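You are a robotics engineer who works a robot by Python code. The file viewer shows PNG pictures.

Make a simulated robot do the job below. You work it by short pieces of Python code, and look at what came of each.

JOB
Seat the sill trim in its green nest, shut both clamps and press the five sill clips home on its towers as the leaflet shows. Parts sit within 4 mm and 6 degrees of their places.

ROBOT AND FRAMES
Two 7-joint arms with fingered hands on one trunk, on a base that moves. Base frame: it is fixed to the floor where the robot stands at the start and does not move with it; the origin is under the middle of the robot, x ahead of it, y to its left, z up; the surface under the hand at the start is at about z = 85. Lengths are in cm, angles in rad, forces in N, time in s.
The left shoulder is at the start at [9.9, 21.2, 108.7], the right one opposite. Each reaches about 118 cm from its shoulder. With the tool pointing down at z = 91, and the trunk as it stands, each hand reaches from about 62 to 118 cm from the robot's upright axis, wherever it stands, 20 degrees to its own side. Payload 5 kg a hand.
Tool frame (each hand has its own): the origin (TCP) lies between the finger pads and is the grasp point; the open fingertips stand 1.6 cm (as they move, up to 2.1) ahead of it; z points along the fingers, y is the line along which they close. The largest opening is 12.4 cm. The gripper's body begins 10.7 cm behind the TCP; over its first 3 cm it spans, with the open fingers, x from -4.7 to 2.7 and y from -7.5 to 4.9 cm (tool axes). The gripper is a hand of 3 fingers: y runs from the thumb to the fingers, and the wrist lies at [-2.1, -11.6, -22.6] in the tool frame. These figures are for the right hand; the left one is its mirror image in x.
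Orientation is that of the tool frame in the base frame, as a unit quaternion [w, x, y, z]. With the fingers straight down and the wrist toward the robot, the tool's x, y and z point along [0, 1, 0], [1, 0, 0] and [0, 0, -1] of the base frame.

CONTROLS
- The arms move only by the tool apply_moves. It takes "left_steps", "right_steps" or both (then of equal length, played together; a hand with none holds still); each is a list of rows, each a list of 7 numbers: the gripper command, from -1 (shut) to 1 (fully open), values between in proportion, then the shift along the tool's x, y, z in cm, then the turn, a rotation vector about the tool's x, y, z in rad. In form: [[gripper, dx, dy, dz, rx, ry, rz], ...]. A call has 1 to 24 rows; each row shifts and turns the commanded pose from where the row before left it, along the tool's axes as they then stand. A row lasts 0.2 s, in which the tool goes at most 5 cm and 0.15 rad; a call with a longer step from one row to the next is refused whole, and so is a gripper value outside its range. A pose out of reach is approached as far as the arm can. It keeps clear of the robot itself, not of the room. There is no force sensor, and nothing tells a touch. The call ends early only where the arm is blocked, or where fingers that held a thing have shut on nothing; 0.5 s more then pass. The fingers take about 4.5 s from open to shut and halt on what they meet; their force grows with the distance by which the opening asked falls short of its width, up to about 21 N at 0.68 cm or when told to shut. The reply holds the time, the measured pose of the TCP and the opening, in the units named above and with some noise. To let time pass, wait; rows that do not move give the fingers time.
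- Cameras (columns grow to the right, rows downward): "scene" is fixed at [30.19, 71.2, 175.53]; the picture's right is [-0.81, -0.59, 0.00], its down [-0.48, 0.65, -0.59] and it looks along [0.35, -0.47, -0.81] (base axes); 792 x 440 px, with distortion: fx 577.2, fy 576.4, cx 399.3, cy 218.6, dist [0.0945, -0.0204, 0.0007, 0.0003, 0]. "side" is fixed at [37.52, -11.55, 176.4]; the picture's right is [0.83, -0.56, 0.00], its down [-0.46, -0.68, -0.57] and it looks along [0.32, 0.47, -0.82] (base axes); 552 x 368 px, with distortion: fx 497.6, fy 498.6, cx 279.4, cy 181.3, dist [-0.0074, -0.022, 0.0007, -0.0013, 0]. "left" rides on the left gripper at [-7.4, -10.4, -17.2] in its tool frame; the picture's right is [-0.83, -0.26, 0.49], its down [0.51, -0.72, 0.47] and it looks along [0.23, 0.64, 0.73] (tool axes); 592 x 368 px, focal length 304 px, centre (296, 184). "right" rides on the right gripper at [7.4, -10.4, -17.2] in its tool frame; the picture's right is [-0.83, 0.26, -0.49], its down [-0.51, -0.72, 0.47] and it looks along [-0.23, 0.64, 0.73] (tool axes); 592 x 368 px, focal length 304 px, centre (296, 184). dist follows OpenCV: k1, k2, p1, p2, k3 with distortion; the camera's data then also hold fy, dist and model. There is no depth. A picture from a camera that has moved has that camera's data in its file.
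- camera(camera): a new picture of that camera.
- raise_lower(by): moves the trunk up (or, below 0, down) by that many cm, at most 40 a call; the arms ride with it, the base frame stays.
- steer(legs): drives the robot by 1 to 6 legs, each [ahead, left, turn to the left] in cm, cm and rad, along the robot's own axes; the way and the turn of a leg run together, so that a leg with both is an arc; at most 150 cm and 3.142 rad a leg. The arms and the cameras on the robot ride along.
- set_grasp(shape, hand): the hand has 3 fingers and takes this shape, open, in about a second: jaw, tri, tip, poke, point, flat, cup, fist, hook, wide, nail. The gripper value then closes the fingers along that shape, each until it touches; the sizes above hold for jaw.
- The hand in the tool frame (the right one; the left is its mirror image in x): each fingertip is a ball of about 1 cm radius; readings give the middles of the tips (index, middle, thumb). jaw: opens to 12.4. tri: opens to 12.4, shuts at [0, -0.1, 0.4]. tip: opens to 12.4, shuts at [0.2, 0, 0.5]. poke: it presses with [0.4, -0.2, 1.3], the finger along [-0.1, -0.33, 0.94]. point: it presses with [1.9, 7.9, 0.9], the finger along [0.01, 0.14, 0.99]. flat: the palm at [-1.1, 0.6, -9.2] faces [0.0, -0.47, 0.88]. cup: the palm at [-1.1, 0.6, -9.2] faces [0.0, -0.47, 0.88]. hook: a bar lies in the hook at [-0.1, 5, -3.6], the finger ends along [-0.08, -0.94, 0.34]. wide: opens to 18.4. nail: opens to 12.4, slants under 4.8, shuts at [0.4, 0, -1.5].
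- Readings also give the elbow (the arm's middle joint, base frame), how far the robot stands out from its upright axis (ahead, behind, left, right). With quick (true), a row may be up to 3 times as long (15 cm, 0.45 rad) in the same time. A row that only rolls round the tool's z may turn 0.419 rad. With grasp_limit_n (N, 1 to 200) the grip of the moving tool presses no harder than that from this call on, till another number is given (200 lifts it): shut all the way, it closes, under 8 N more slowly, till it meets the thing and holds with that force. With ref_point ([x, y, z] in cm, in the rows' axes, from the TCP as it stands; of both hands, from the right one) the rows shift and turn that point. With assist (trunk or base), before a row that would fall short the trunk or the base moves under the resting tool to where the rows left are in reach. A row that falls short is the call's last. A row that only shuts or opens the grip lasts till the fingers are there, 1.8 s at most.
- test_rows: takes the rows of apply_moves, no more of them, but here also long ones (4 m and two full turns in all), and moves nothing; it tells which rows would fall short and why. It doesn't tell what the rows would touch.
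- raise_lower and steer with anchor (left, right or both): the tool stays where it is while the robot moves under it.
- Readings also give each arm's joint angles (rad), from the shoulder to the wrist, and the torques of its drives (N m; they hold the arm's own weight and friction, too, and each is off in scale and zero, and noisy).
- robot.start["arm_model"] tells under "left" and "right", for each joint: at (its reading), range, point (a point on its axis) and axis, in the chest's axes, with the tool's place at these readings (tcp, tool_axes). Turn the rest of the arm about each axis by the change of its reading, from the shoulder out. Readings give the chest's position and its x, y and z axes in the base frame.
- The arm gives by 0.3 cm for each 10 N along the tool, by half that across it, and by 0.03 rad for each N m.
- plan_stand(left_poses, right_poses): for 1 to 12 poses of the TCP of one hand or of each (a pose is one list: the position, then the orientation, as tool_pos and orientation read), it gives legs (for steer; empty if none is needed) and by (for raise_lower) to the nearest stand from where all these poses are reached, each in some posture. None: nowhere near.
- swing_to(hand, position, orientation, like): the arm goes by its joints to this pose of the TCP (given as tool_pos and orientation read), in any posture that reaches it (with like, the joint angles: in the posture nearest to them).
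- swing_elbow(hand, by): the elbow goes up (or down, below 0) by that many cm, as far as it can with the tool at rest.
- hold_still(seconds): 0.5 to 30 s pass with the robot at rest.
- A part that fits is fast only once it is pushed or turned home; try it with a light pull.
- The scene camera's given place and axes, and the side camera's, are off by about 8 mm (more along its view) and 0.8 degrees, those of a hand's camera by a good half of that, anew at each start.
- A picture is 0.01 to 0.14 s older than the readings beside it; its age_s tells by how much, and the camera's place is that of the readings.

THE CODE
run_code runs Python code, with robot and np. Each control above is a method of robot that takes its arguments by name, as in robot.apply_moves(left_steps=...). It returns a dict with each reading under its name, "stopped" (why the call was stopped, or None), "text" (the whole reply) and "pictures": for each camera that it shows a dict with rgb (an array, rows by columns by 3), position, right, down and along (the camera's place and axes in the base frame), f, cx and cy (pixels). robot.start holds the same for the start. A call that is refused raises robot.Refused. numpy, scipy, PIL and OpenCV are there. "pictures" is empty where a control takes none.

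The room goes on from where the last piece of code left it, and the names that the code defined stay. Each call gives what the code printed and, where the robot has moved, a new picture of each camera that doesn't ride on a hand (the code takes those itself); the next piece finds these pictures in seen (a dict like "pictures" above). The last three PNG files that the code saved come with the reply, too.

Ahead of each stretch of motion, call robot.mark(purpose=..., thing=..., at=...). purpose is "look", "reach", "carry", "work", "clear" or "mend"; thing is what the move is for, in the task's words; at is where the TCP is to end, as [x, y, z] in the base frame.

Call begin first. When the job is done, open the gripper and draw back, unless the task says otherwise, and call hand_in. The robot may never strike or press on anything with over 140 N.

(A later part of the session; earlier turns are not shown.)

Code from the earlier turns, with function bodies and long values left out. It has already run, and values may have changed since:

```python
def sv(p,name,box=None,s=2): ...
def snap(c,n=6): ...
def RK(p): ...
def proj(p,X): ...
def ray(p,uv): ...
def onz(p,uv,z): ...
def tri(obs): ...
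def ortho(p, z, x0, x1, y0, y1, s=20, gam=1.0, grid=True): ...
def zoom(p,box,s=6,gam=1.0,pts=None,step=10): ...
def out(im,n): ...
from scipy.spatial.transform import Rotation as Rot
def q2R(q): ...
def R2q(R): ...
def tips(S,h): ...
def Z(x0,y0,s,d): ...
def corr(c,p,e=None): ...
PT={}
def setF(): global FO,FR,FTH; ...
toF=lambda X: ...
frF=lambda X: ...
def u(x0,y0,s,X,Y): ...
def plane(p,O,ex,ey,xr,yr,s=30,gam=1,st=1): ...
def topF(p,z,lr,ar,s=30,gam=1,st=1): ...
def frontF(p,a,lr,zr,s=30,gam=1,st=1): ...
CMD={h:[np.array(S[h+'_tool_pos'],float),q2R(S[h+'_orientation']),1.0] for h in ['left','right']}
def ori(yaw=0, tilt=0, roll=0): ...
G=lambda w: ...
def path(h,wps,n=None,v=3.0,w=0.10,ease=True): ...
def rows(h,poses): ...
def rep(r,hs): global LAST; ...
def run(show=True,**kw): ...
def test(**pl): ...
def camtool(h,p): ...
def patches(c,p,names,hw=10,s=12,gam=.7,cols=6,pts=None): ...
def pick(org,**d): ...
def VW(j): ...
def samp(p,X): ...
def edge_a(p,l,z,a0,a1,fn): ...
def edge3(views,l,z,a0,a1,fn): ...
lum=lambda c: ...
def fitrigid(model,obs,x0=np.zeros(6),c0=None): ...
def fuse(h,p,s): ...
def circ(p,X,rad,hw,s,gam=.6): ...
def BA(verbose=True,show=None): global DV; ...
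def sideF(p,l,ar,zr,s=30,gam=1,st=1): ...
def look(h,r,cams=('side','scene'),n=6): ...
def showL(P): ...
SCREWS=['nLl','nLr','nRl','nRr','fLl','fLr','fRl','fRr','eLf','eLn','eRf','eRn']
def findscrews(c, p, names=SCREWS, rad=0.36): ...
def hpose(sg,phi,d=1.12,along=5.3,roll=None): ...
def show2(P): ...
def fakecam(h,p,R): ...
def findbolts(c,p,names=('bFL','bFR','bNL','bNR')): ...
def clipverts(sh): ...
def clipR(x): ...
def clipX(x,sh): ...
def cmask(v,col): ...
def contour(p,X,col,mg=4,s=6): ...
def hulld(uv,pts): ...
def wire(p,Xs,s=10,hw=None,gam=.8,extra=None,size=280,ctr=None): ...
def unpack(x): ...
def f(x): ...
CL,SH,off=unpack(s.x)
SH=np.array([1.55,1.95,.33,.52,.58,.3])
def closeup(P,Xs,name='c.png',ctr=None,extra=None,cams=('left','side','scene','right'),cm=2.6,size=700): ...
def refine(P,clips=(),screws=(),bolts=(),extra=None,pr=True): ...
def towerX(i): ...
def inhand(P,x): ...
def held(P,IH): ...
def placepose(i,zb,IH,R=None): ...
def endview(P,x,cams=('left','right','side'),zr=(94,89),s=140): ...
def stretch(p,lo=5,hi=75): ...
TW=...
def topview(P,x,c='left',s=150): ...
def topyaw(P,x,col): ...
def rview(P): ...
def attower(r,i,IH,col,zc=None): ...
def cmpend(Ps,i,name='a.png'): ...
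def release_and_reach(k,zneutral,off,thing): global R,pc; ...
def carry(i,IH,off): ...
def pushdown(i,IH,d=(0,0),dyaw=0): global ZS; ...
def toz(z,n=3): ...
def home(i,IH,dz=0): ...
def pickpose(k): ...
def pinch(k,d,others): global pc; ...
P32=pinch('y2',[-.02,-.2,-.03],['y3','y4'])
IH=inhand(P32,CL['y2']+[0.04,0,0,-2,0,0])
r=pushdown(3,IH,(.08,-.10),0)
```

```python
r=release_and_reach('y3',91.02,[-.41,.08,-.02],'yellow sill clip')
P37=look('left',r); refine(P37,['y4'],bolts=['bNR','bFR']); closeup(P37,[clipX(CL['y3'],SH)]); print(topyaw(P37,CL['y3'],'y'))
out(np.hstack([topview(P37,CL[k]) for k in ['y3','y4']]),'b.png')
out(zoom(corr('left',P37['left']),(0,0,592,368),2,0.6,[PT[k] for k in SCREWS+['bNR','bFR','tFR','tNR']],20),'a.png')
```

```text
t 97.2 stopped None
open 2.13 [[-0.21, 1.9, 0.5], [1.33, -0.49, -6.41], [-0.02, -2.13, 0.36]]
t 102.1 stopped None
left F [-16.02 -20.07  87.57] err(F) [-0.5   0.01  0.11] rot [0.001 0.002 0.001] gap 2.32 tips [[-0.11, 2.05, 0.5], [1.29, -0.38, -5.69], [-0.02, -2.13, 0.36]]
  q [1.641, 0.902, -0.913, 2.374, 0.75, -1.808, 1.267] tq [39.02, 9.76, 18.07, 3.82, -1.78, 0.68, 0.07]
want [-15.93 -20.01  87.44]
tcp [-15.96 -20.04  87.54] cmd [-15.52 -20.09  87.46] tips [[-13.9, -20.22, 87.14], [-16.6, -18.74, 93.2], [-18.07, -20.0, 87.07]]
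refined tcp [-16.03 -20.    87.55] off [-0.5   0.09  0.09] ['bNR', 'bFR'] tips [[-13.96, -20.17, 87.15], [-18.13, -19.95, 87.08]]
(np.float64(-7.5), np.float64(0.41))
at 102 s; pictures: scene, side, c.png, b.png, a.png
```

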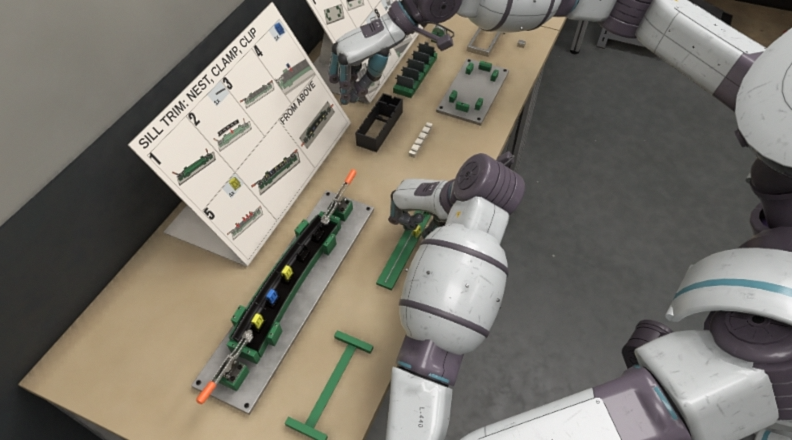

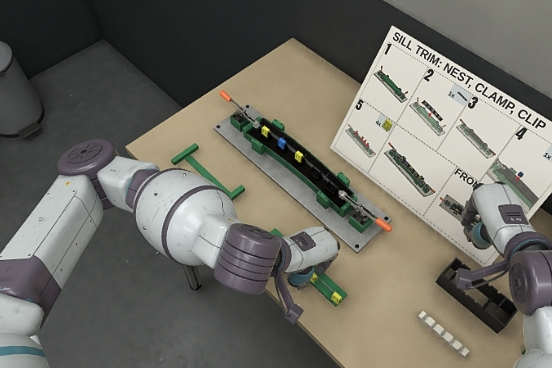

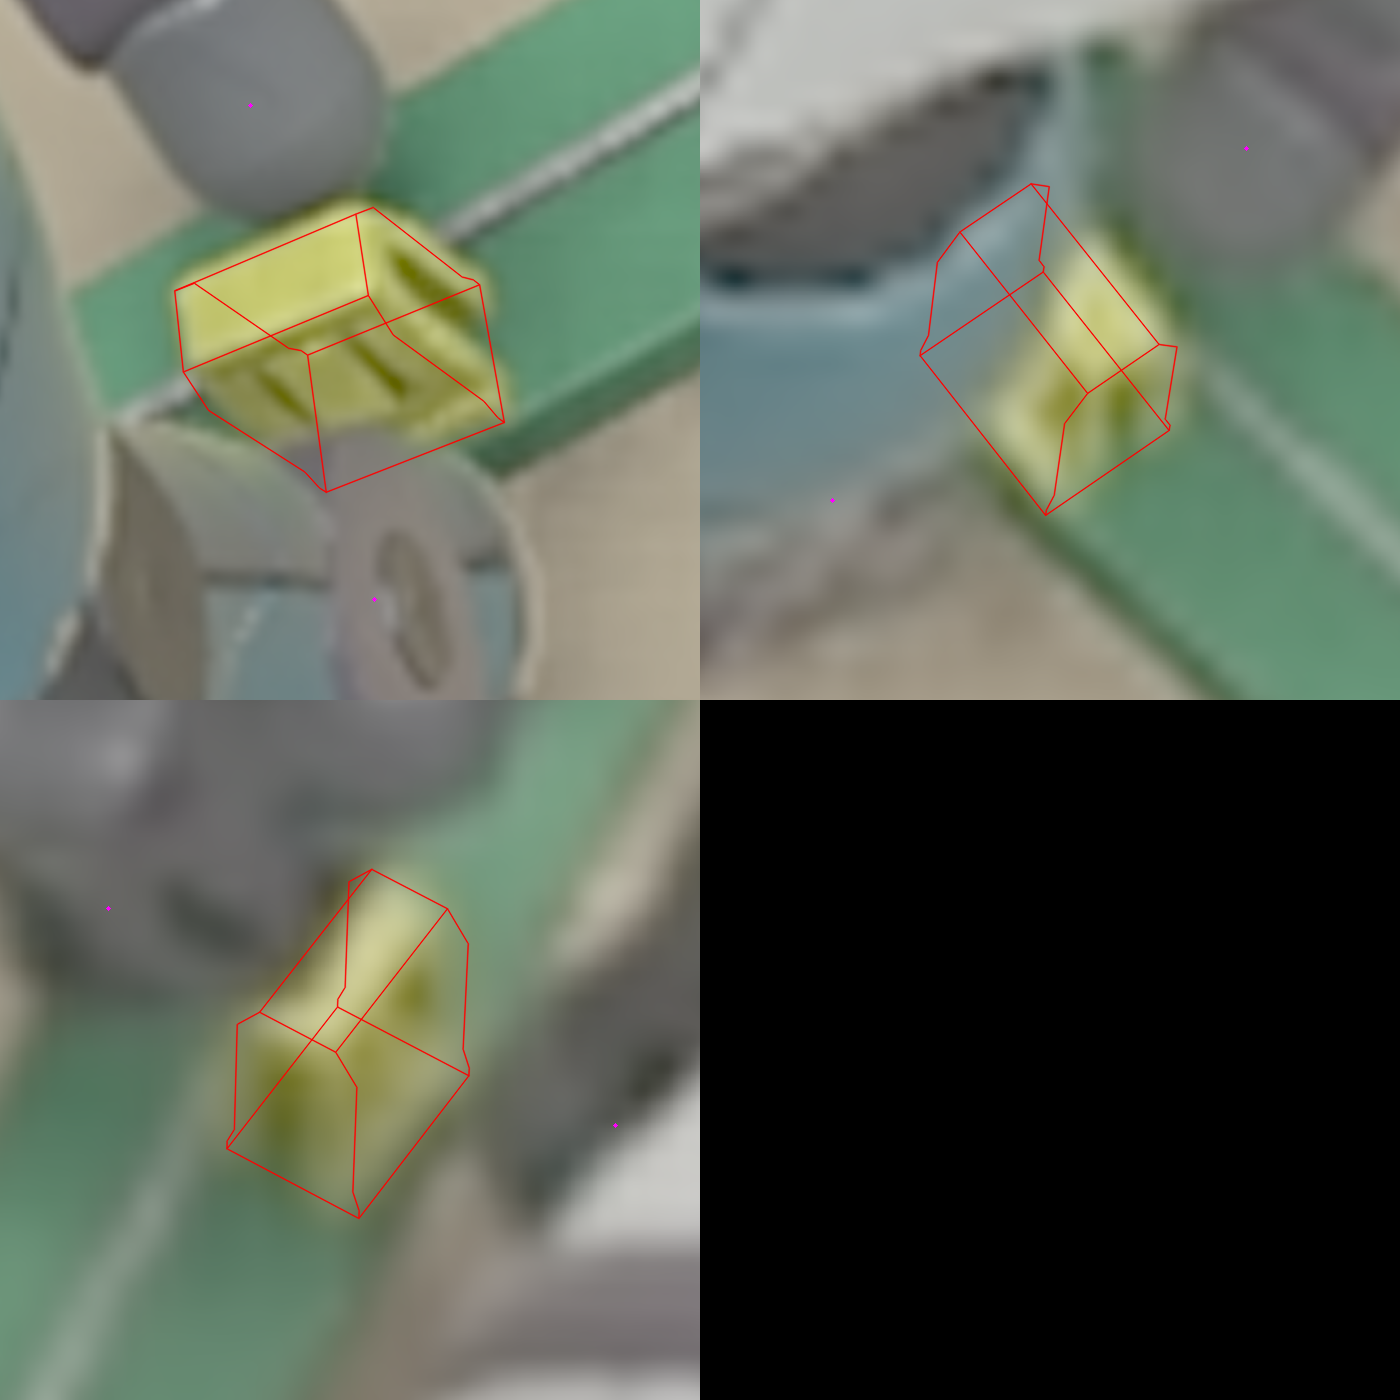

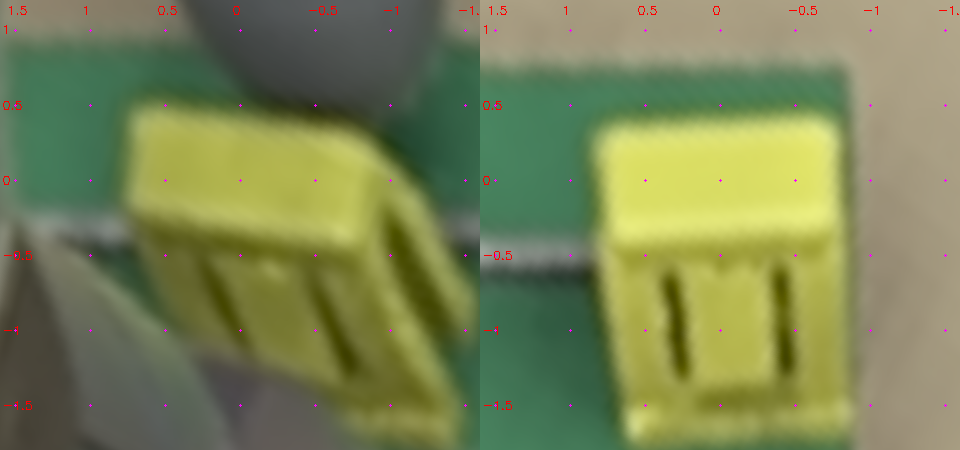

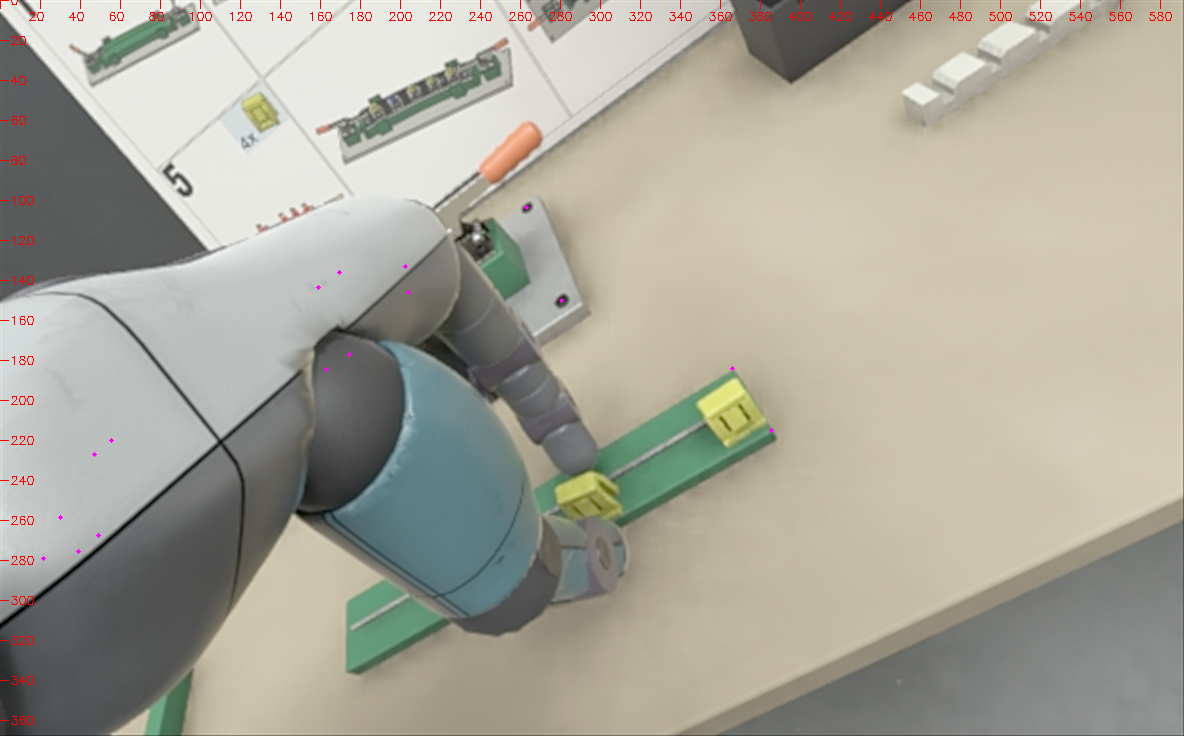

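```python
P38=pinch('y3',[.1,0,-.08],['y4'])
```

```text
t 104.7 stopped None
left F [-15.72 -19.94  87.5 ] err(F) [-0.3   0.14  0.12] rot [ 0.003  0.    -0.   ] gap 0.6 tips [[-0.25, 1.39, 0.48], [1.25, -0.51, -6.58], [-0.02, -1.25, 0.42]]
  q [1.641, 0.901, -0.915, 2.37, 0.747, -1.806, 1.265] tq [40.26, 9.67, 19.21, 4.09, -1.72, 0.61, -0.13]
tcp [-15.74 -20.05  87.44] cmd [-15.42 -20.09  87.38] tips [[-14.33, -20.35, 87.03], [-16.54, -18.78, 93.98], [-16.96, -20.04, 86.96]]
refined tcp [-15.88 -20.05  87.4 ] off [-0.46  0.04  0.02] ['bNR', 'bFR'] tips [[-14.48, -20.34, 86.99], [-17.11, -20.03, 86.92]]
(np.float64(-8.3), np.float64(0.59))
at 105 s; pictures: scene, side, c.png, b.png
```

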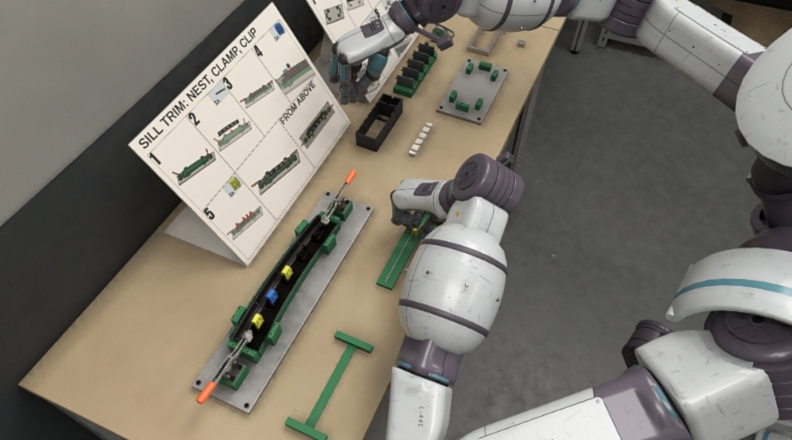

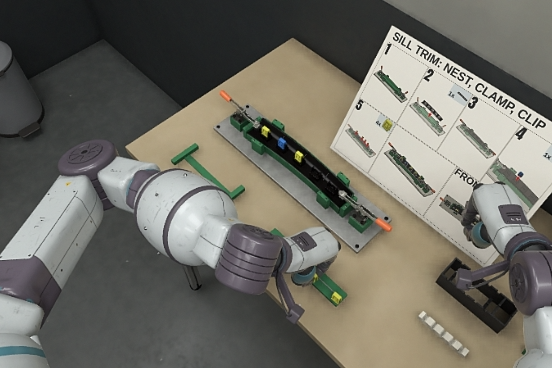

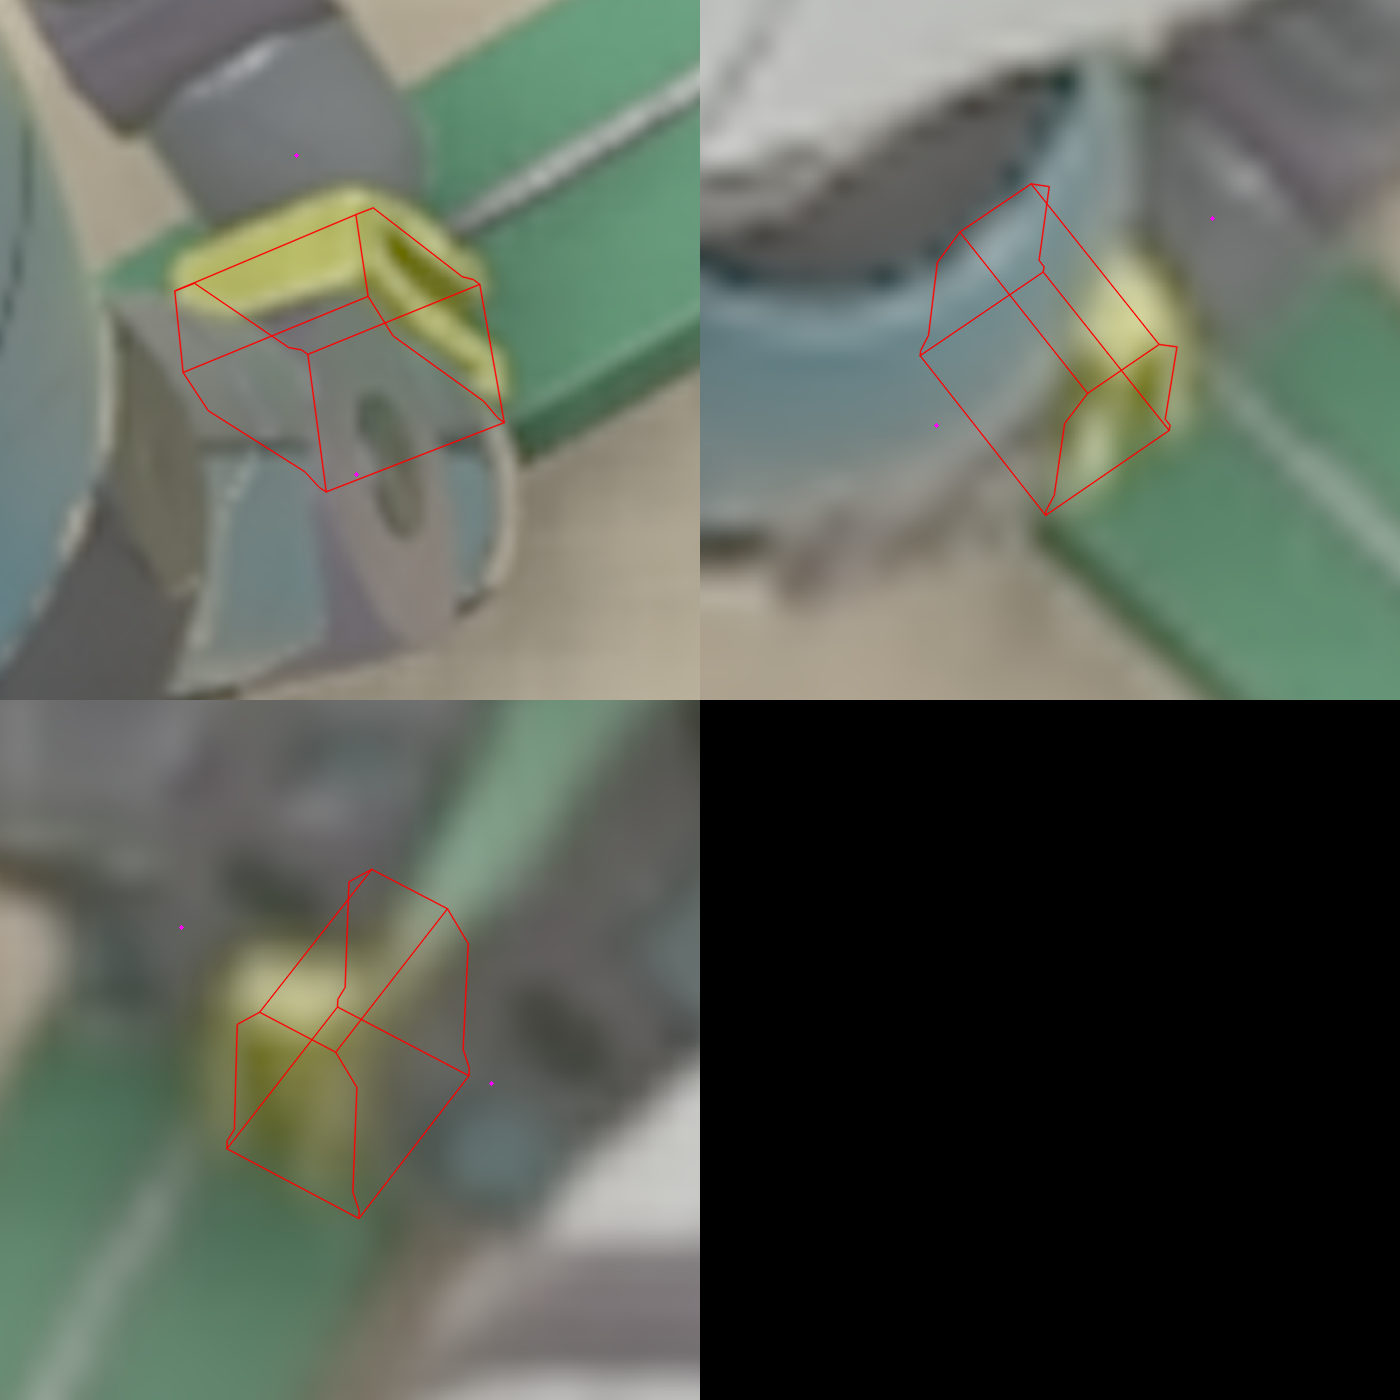

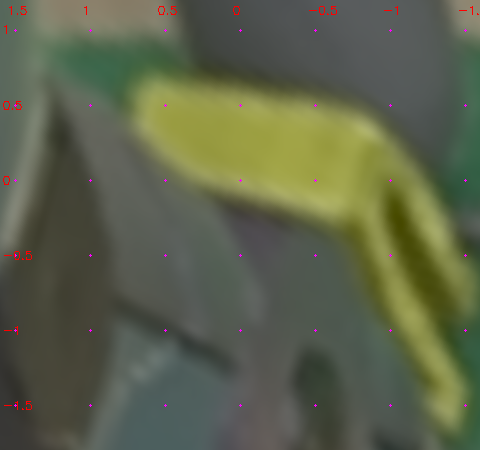

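```python
import inspect
IH=inhand(P38,CL['y3']+[0.16,-0.06,0,-1,0,0])
print(IH[0], TW)
r=carry(4,IH,[-.16,.05,-.05])
P39,x=attower(r,4,IH,'y')
```

```text
[-0.12457575  0.01213107  1.65025304] {1: array([ 0.12, 10.06]), 2: array([0.43, 5.06]), 3: array([ 0.54, -0.01]), 4: array([ 0.44, -5.08]), 5: array([  0.13, -10.08])}
t 108.7 stopped None
left F [ 0.18 -4.94 92.76] err(F) [-0.31  0.08 -0.09] rot [0.001 0.001 0.003] gap 0.66 tips [[-0.25, 1.39, 0.48], [1.18, -0.31, -7.1], [-0.03, -1.27, 0.24]]
  q [1.751, 1.066, -0.869, 1.997, 0.864, -1.6, 1.035] tq [41.73, 12.82, 23.2, 3.46, -1.73, 0.78, 0.12]
tcp [ 0.21 -4.87 92.76] cmd [ 0.49 -5.02 92.85] tips [[1.64, -4.92, 92.35], [-0.6, -3.79, 99.84], [-1.03, -5.07, 92.46]]
refined tcp [ 0.14 -4.95 92.71] off [-0.34  0.07 -0.14] ['nLr', 'nRl', 'nRr', 'eRf', 'eRn'] tips [[1.58, -5.0, 92.29], [-1.1, -5.15, 92.41]]
clip if unmoved [ 0.25 -5.06 91.06 -0.12  0.14 -0.01] top (np.float64(1.4), np.float64(0.45))
at 109 s; pictures: scene, side, c.png, b.png
```

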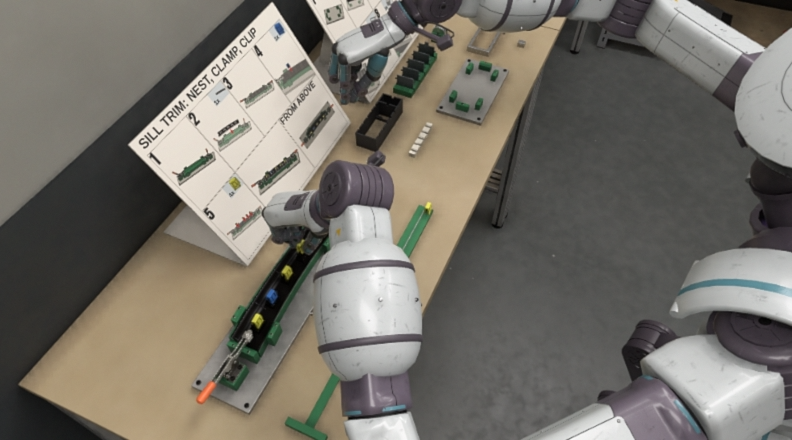

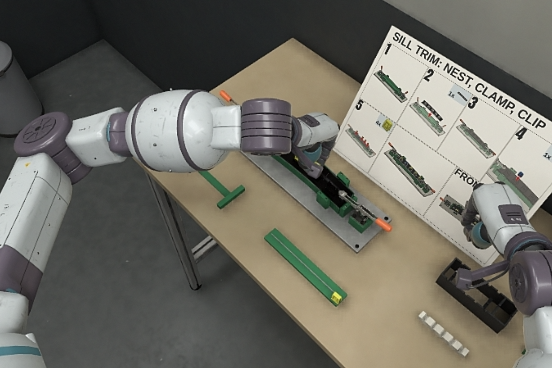

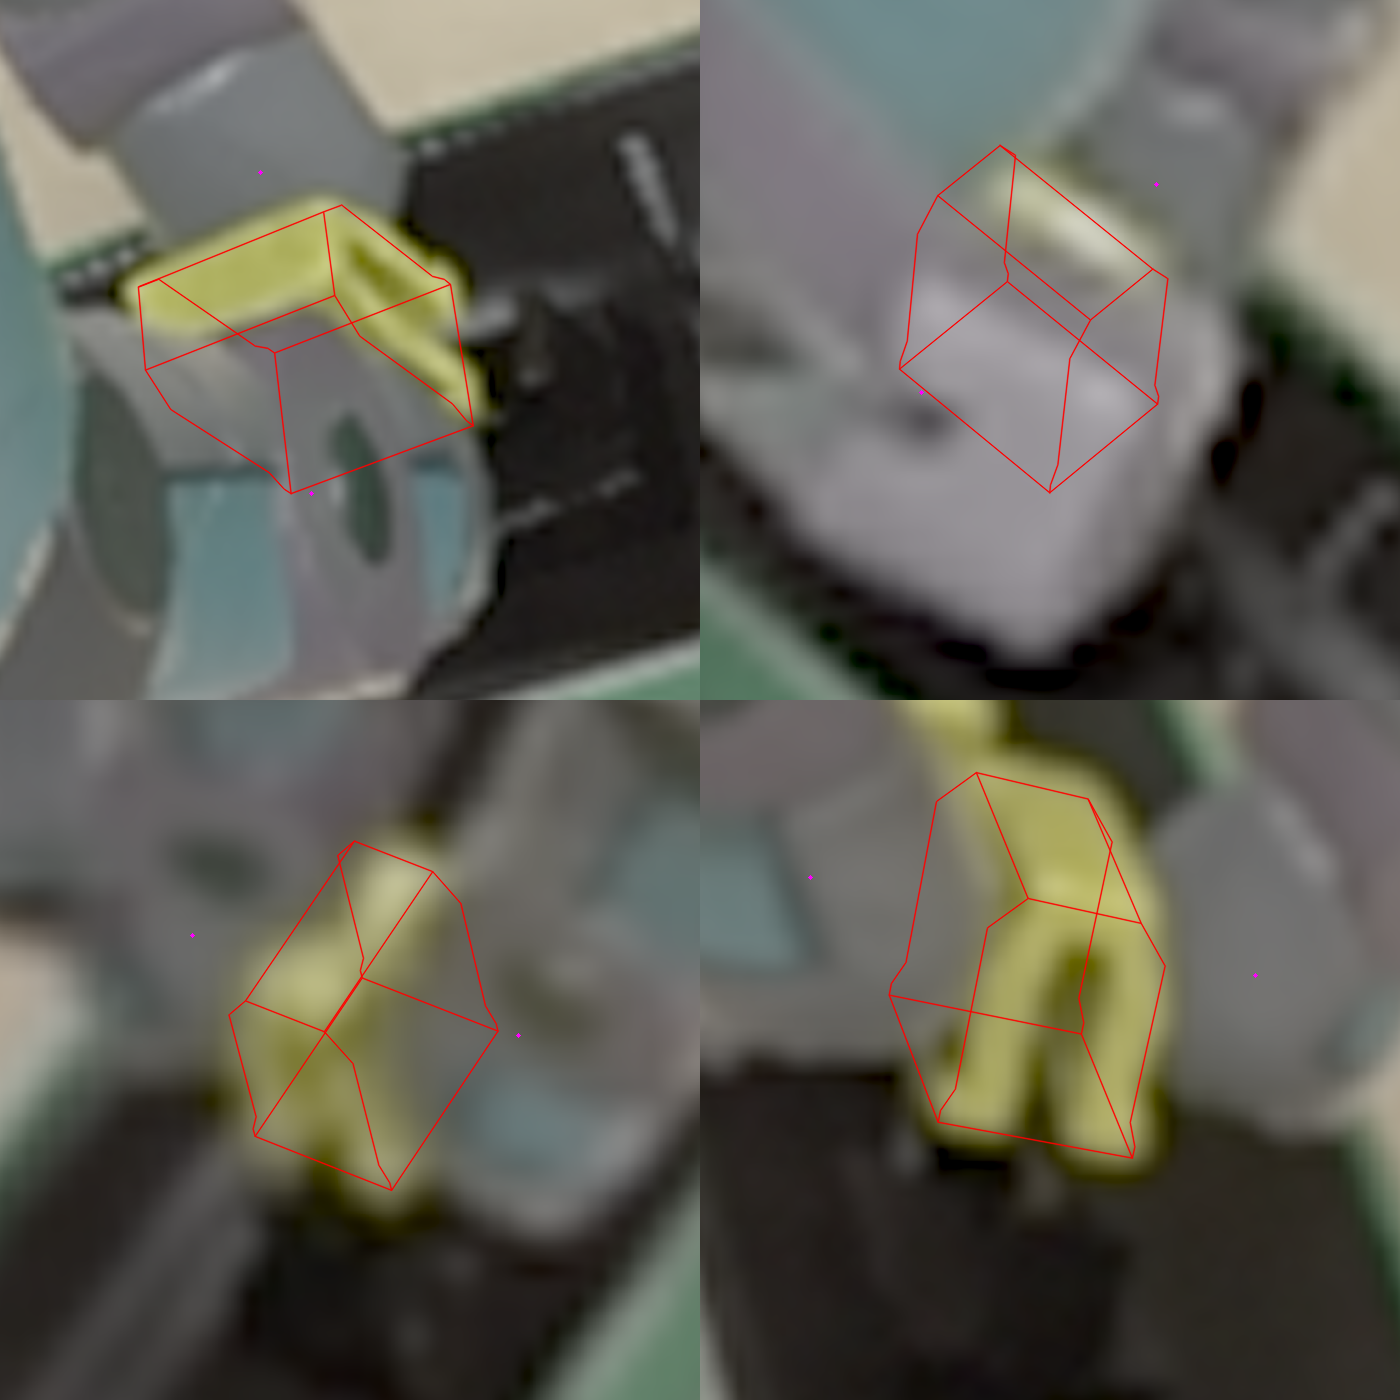

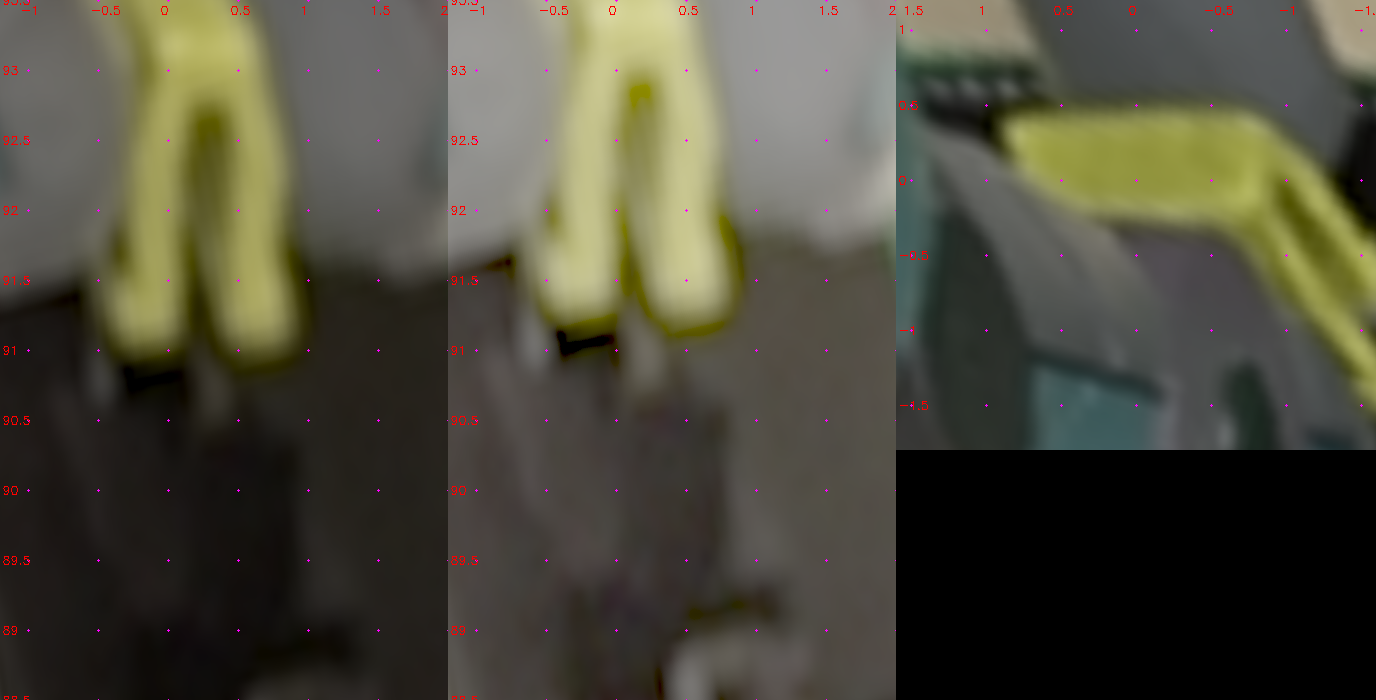

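```python
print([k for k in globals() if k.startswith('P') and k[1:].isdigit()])
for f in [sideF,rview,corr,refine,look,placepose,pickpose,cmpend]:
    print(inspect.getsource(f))
q=P39['right']; print(toF(q['position']))
```

```text
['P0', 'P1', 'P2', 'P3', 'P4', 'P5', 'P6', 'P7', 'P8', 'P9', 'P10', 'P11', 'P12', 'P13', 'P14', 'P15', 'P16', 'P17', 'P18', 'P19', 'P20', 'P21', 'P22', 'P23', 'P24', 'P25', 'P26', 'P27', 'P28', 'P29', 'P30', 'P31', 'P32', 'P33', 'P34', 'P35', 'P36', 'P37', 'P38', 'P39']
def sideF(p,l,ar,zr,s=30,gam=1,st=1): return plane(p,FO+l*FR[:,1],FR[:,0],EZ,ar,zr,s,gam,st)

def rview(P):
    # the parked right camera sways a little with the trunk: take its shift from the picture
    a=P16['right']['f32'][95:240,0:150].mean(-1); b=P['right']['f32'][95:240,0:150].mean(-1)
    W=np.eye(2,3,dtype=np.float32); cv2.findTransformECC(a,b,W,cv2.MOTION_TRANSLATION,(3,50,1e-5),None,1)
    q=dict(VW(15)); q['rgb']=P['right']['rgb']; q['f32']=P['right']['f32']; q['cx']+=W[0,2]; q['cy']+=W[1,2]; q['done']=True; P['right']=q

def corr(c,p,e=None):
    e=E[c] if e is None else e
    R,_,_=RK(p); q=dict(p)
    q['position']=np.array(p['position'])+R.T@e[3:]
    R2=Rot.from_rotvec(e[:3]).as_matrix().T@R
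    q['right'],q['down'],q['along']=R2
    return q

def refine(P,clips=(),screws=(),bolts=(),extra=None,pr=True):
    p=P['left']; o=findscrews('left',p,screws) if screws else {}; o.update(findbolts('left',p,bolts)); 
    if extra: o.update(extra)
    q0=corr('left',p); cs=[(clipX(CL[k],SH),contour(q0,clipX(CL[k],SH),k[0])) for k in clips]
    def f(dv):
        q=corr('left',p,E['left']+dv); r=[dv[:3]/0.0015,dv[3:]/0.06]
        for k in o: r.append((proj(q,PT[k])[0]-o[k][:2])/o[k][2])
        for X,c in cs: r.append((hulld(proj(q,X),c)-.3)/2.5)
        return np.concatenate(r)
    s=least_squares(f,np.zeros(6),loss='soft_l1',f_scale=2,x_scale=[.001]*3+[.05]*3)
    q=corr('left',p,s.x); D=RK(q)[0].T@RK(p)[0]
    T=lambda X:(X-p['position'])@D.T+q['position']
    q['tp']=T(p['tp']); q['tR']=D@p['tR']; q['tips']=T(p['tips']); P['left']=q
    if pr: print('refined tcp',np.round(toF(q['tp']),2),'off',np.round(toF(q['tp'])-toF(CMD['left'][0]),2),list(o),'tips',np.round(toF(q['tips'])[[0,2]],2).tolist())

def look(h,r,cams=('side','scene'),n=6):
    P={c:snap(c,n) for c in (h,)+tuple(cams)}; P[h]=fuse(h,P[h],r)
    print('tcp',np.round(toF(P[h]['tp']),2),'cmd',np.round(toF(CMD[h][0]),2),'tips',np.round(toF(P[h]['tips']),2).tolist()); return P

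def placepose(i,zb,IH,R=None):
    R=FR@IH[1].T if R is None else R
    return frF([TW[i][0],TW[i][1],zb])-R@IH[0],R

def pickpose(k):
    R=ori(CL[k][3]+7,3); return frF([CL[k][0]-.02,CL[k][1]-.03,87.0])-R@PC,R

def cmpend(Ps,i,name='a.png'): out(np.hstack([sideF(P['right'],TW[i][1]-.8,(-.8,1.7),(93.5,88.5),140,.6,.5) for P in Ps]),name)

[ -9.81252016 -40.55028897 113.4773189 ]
at 109 s; pictures: none, as the robot has not moved
```

```python
Ps=[(k,globals()[k]) for k in ['P%d'%i for i in range(15,40)] if 'right' in globals()[k]]
print([(k,P['right'].get('done')) for k,P in Ps])
ims=[]
for k,P in [Ps[-1]]+[kp for kp in Ps if kp[1]['right'].get('done')][:1]+[Ps[-2]]:
    ims.append(sideF(P['right'],TW[4][1]-.8,(-1.2,2),(92.5,87.5),140,.35,.5))
out(np.hstack(ims),'a.png')
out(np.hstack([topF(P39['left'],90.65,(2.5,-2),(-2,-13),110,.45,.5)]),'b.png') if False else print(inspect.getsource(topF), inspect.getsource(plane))
```

```text
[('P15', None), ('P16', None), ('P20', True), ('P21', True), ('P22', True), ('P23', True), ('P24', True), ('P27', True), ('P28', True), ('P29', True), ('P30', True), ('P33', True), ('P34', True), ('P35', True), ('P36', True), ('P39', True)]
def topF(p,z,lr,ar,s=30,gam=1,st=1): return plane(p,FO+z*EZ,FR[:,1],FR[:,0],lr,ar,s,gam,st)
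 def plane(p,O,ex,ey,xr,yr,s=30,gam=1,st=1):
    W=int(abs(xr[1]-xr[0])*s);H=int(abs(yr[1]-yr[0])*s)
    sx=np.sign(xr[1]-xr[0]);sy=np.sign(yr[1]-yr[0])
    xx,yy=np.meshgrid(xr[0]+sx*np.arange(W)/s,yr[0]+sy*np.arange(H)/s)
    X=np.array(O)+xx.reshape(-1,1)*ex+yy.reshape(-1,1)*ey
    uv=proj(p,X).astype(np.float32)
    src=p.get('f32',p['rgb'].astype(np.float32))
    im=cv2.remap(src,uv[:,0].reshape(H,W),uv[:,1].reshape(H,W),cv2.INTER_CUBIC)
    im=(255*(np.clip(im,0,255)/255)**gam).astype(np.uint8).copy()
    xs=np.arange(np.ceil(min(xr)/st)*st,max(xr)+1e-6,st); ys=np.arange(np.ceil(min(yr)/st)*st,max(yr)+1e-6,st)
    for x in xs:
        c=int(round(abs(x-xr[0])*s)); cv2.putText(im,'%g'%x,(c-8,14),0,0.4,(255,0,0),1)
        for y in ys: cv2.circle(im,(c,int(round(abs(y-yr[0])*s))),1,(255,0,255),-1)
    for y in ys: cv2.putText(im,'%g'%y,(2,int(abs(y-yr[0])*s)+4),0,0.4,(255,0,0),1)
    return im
at 109 s; pictures: a.png
```

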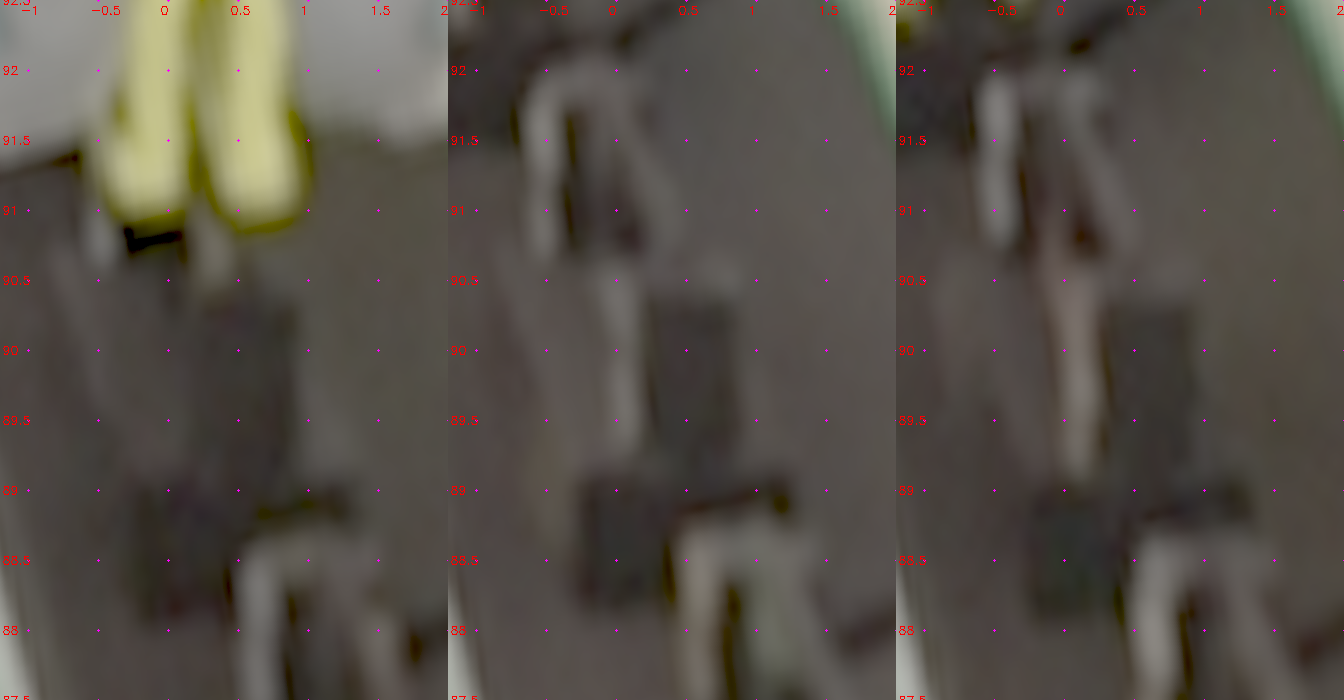

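```python
p0,R0,_=CMD['left']
R1=Rot.from_euler('z',-1,degrees=True).as_matrix()@R0
p1=p0+FR@[.18,-.04,-.2]
r=run(left=path('left',[(p1,R1,None)],n=2,ease=False))
P40,x=attower(r,4,IH,'y')
```

```text
t 109.4 stopped None
left F [ 0.42 -5.01 92.54] err(F) [-0.25  0.05 -0.11] rot [ 0.002 -0.002 -0.   ] gap 0.66 tips [[-0.25, 1.39, 0.48], [1.18, -0.31, -7.1], [-0.03, -1.27, 0.24]]
  q [1.747, 1.066, -0.869, 1.991, 0.866, -1.587, 1.021] tq [41.98, 12.97, 22.58, 3.86, -1.41, 1.01, 0.11]
tcp [ 0.45 -4.97 92.57] cmd [ 0.67 -5.06 92.65] tips [[1.88, -5.04, 92.16], [-0.34, -3.87, 99.65], [-0.79, -5.15, 92.27]]
refined tcp [ 0.36 -5.03 92.52] off [-0.31  0.03 -0.13] ['nLl', 'nLr', 'nRl', 'nRr', 'eRn'] tips [[1.79, -5.1, 92.1], [-0.88, -5.21, 92.22]]
clip if unmoved [ 0.47 -5.14 90.87 -0.94  0.16 -0.06] top (np.float64(0.9), np.float64(0.45))
at 109 s; pictures: scene, side, c.png, b.png
```

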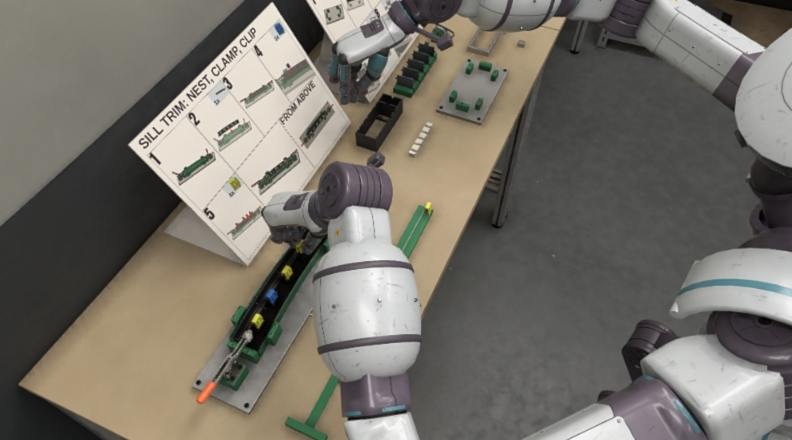

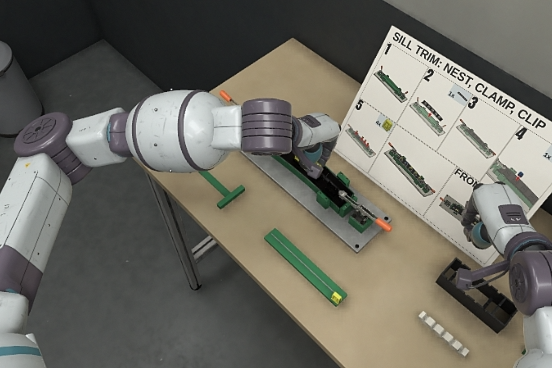

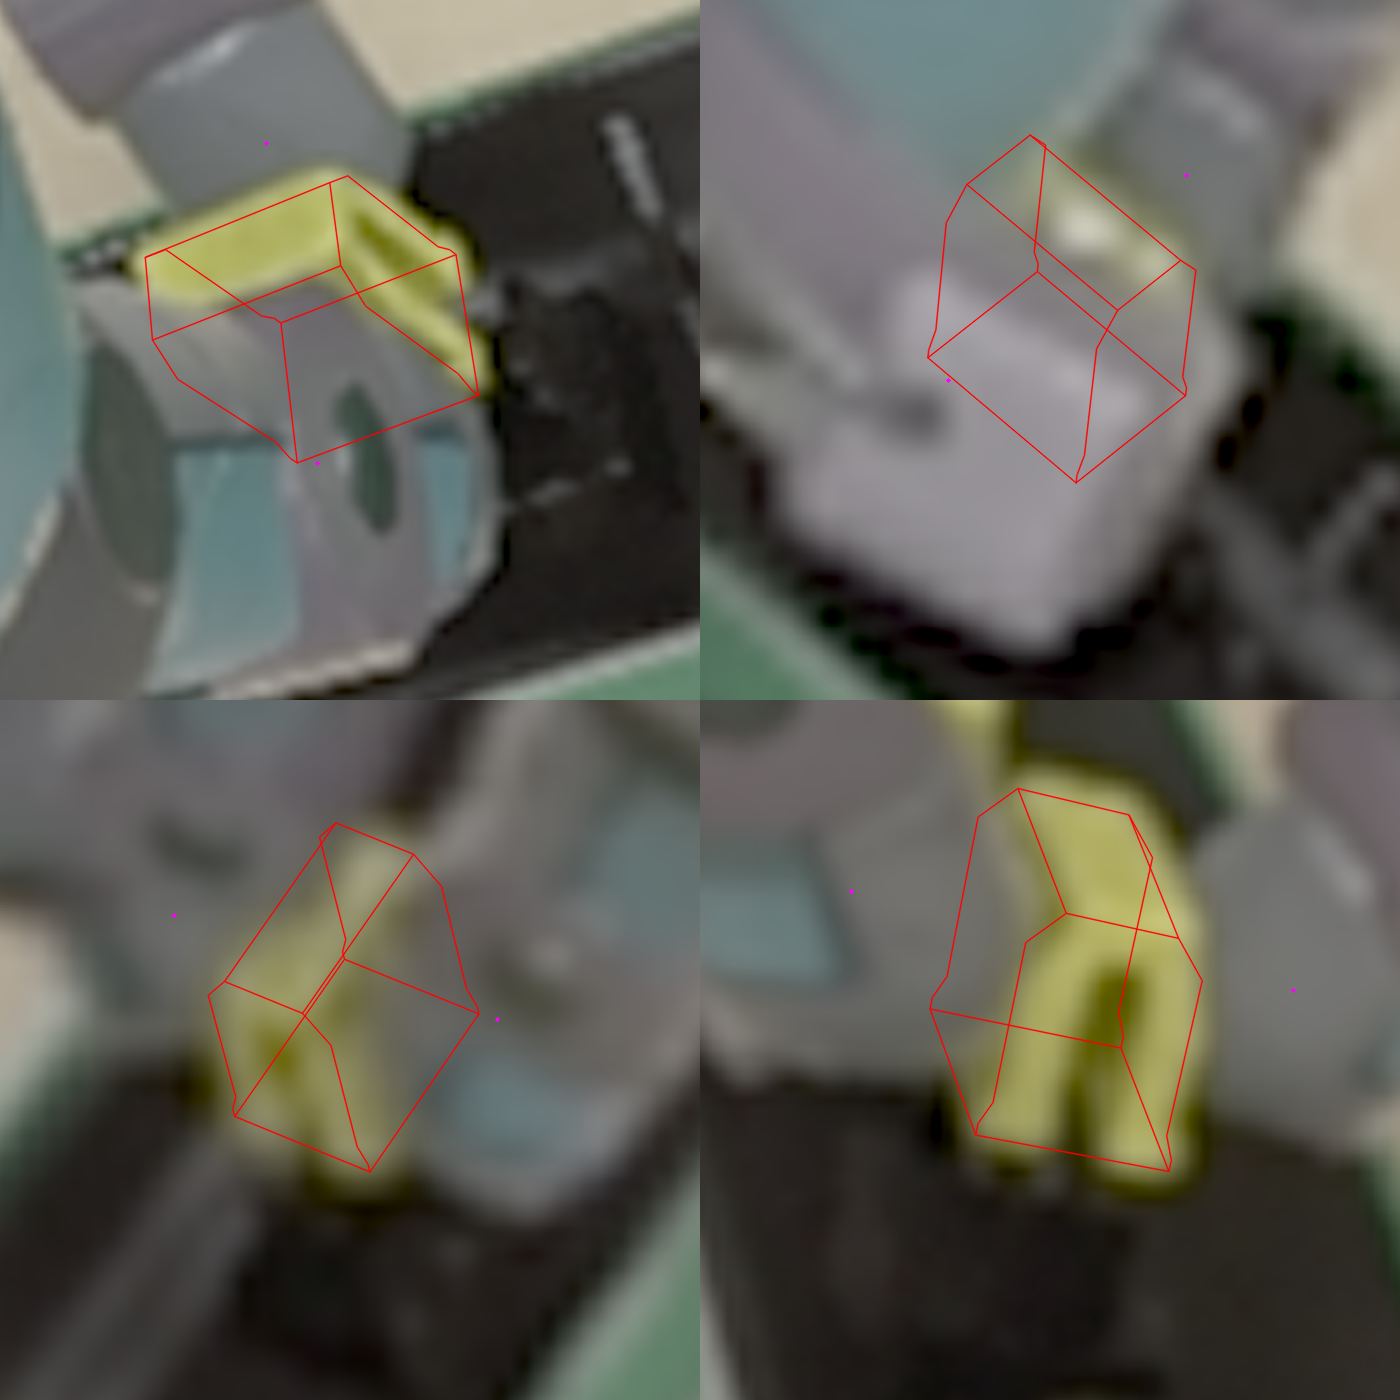

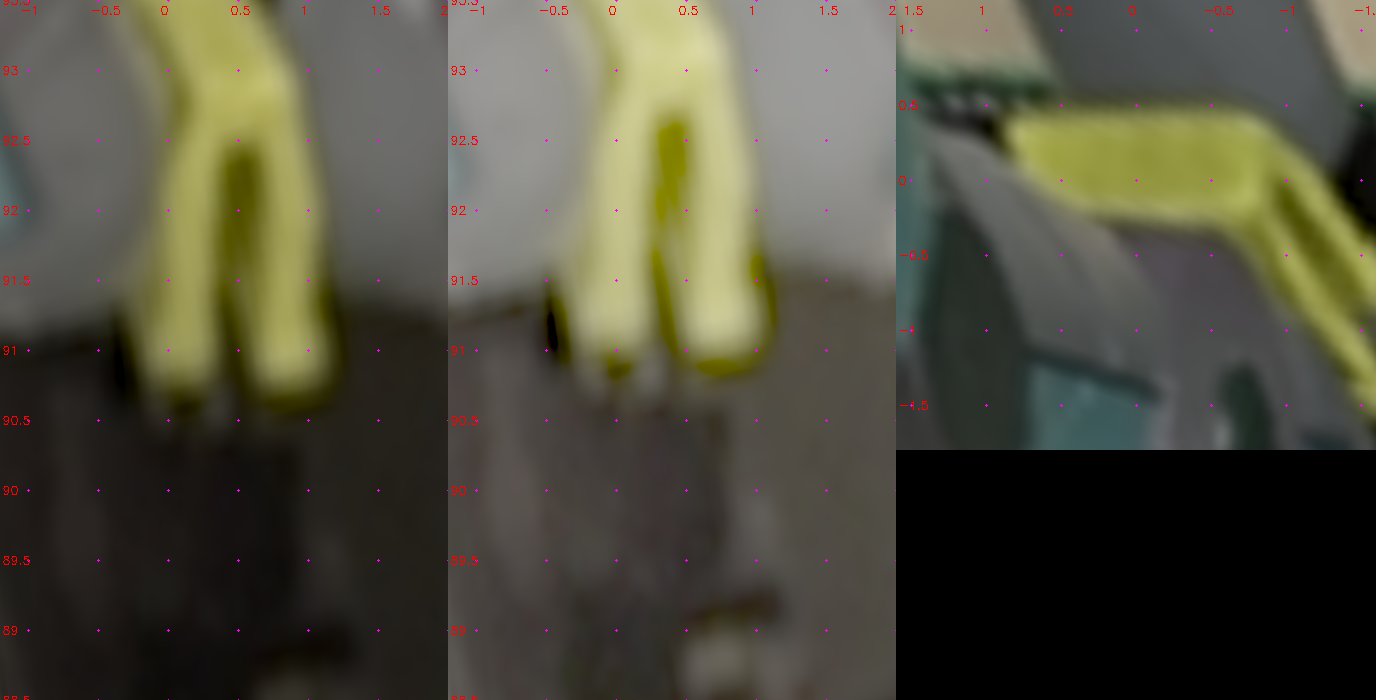

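```python
r=pushdown(4,IH,(-.03,.03),0)
P41,x=attower(r,4,IH,'y',89.8); print(ZS)
```

```text
t 111.3 stopped None
left F [ 0.47 -5.04 91.32] err(F) [-0.17 -0.01  0.09] rot [0.001 0.001 0.001] gap 0.65 tips [[-0.39, 1.29, 0.55], [1.18, -0.31, -7.1], [-0.19, -1.34, 0.3]]
  q [1.724, 1.07, -0.873, 1.993, 0.852, -1.567, 1.026] tq [39.52, 13.39, 21.7, 3.35, -1.43, 0.86, -0.06]
tcp [ 0.39 -5.03 91.26] cmd [ 0.64 -5.03 91.23] tips [[1.75, -5.25, 90.78], [-0.4, -3.94, 98.34], [-0.9, -5.37, 90.9]]
refined tcp [ 0.39 -5.01 91.2 ] off [-0.25  0.02 -0.03] ['nLl', 'nLr', 'nRl', 'nRr', 'fRl', 'fRr', 'eRf', 'eRn'] tips [[1.74, -5.23, 90.71], [-0.9, -5.36, 90.83]]
clip if unmoved [ 0.5  -5.12 89.55 -1.    0.07  0.04] top (np.float64(4.4), np.float64(0.4))
91.02757198184466
at 111 s; pictures: scene, side, c.png, b.png
```

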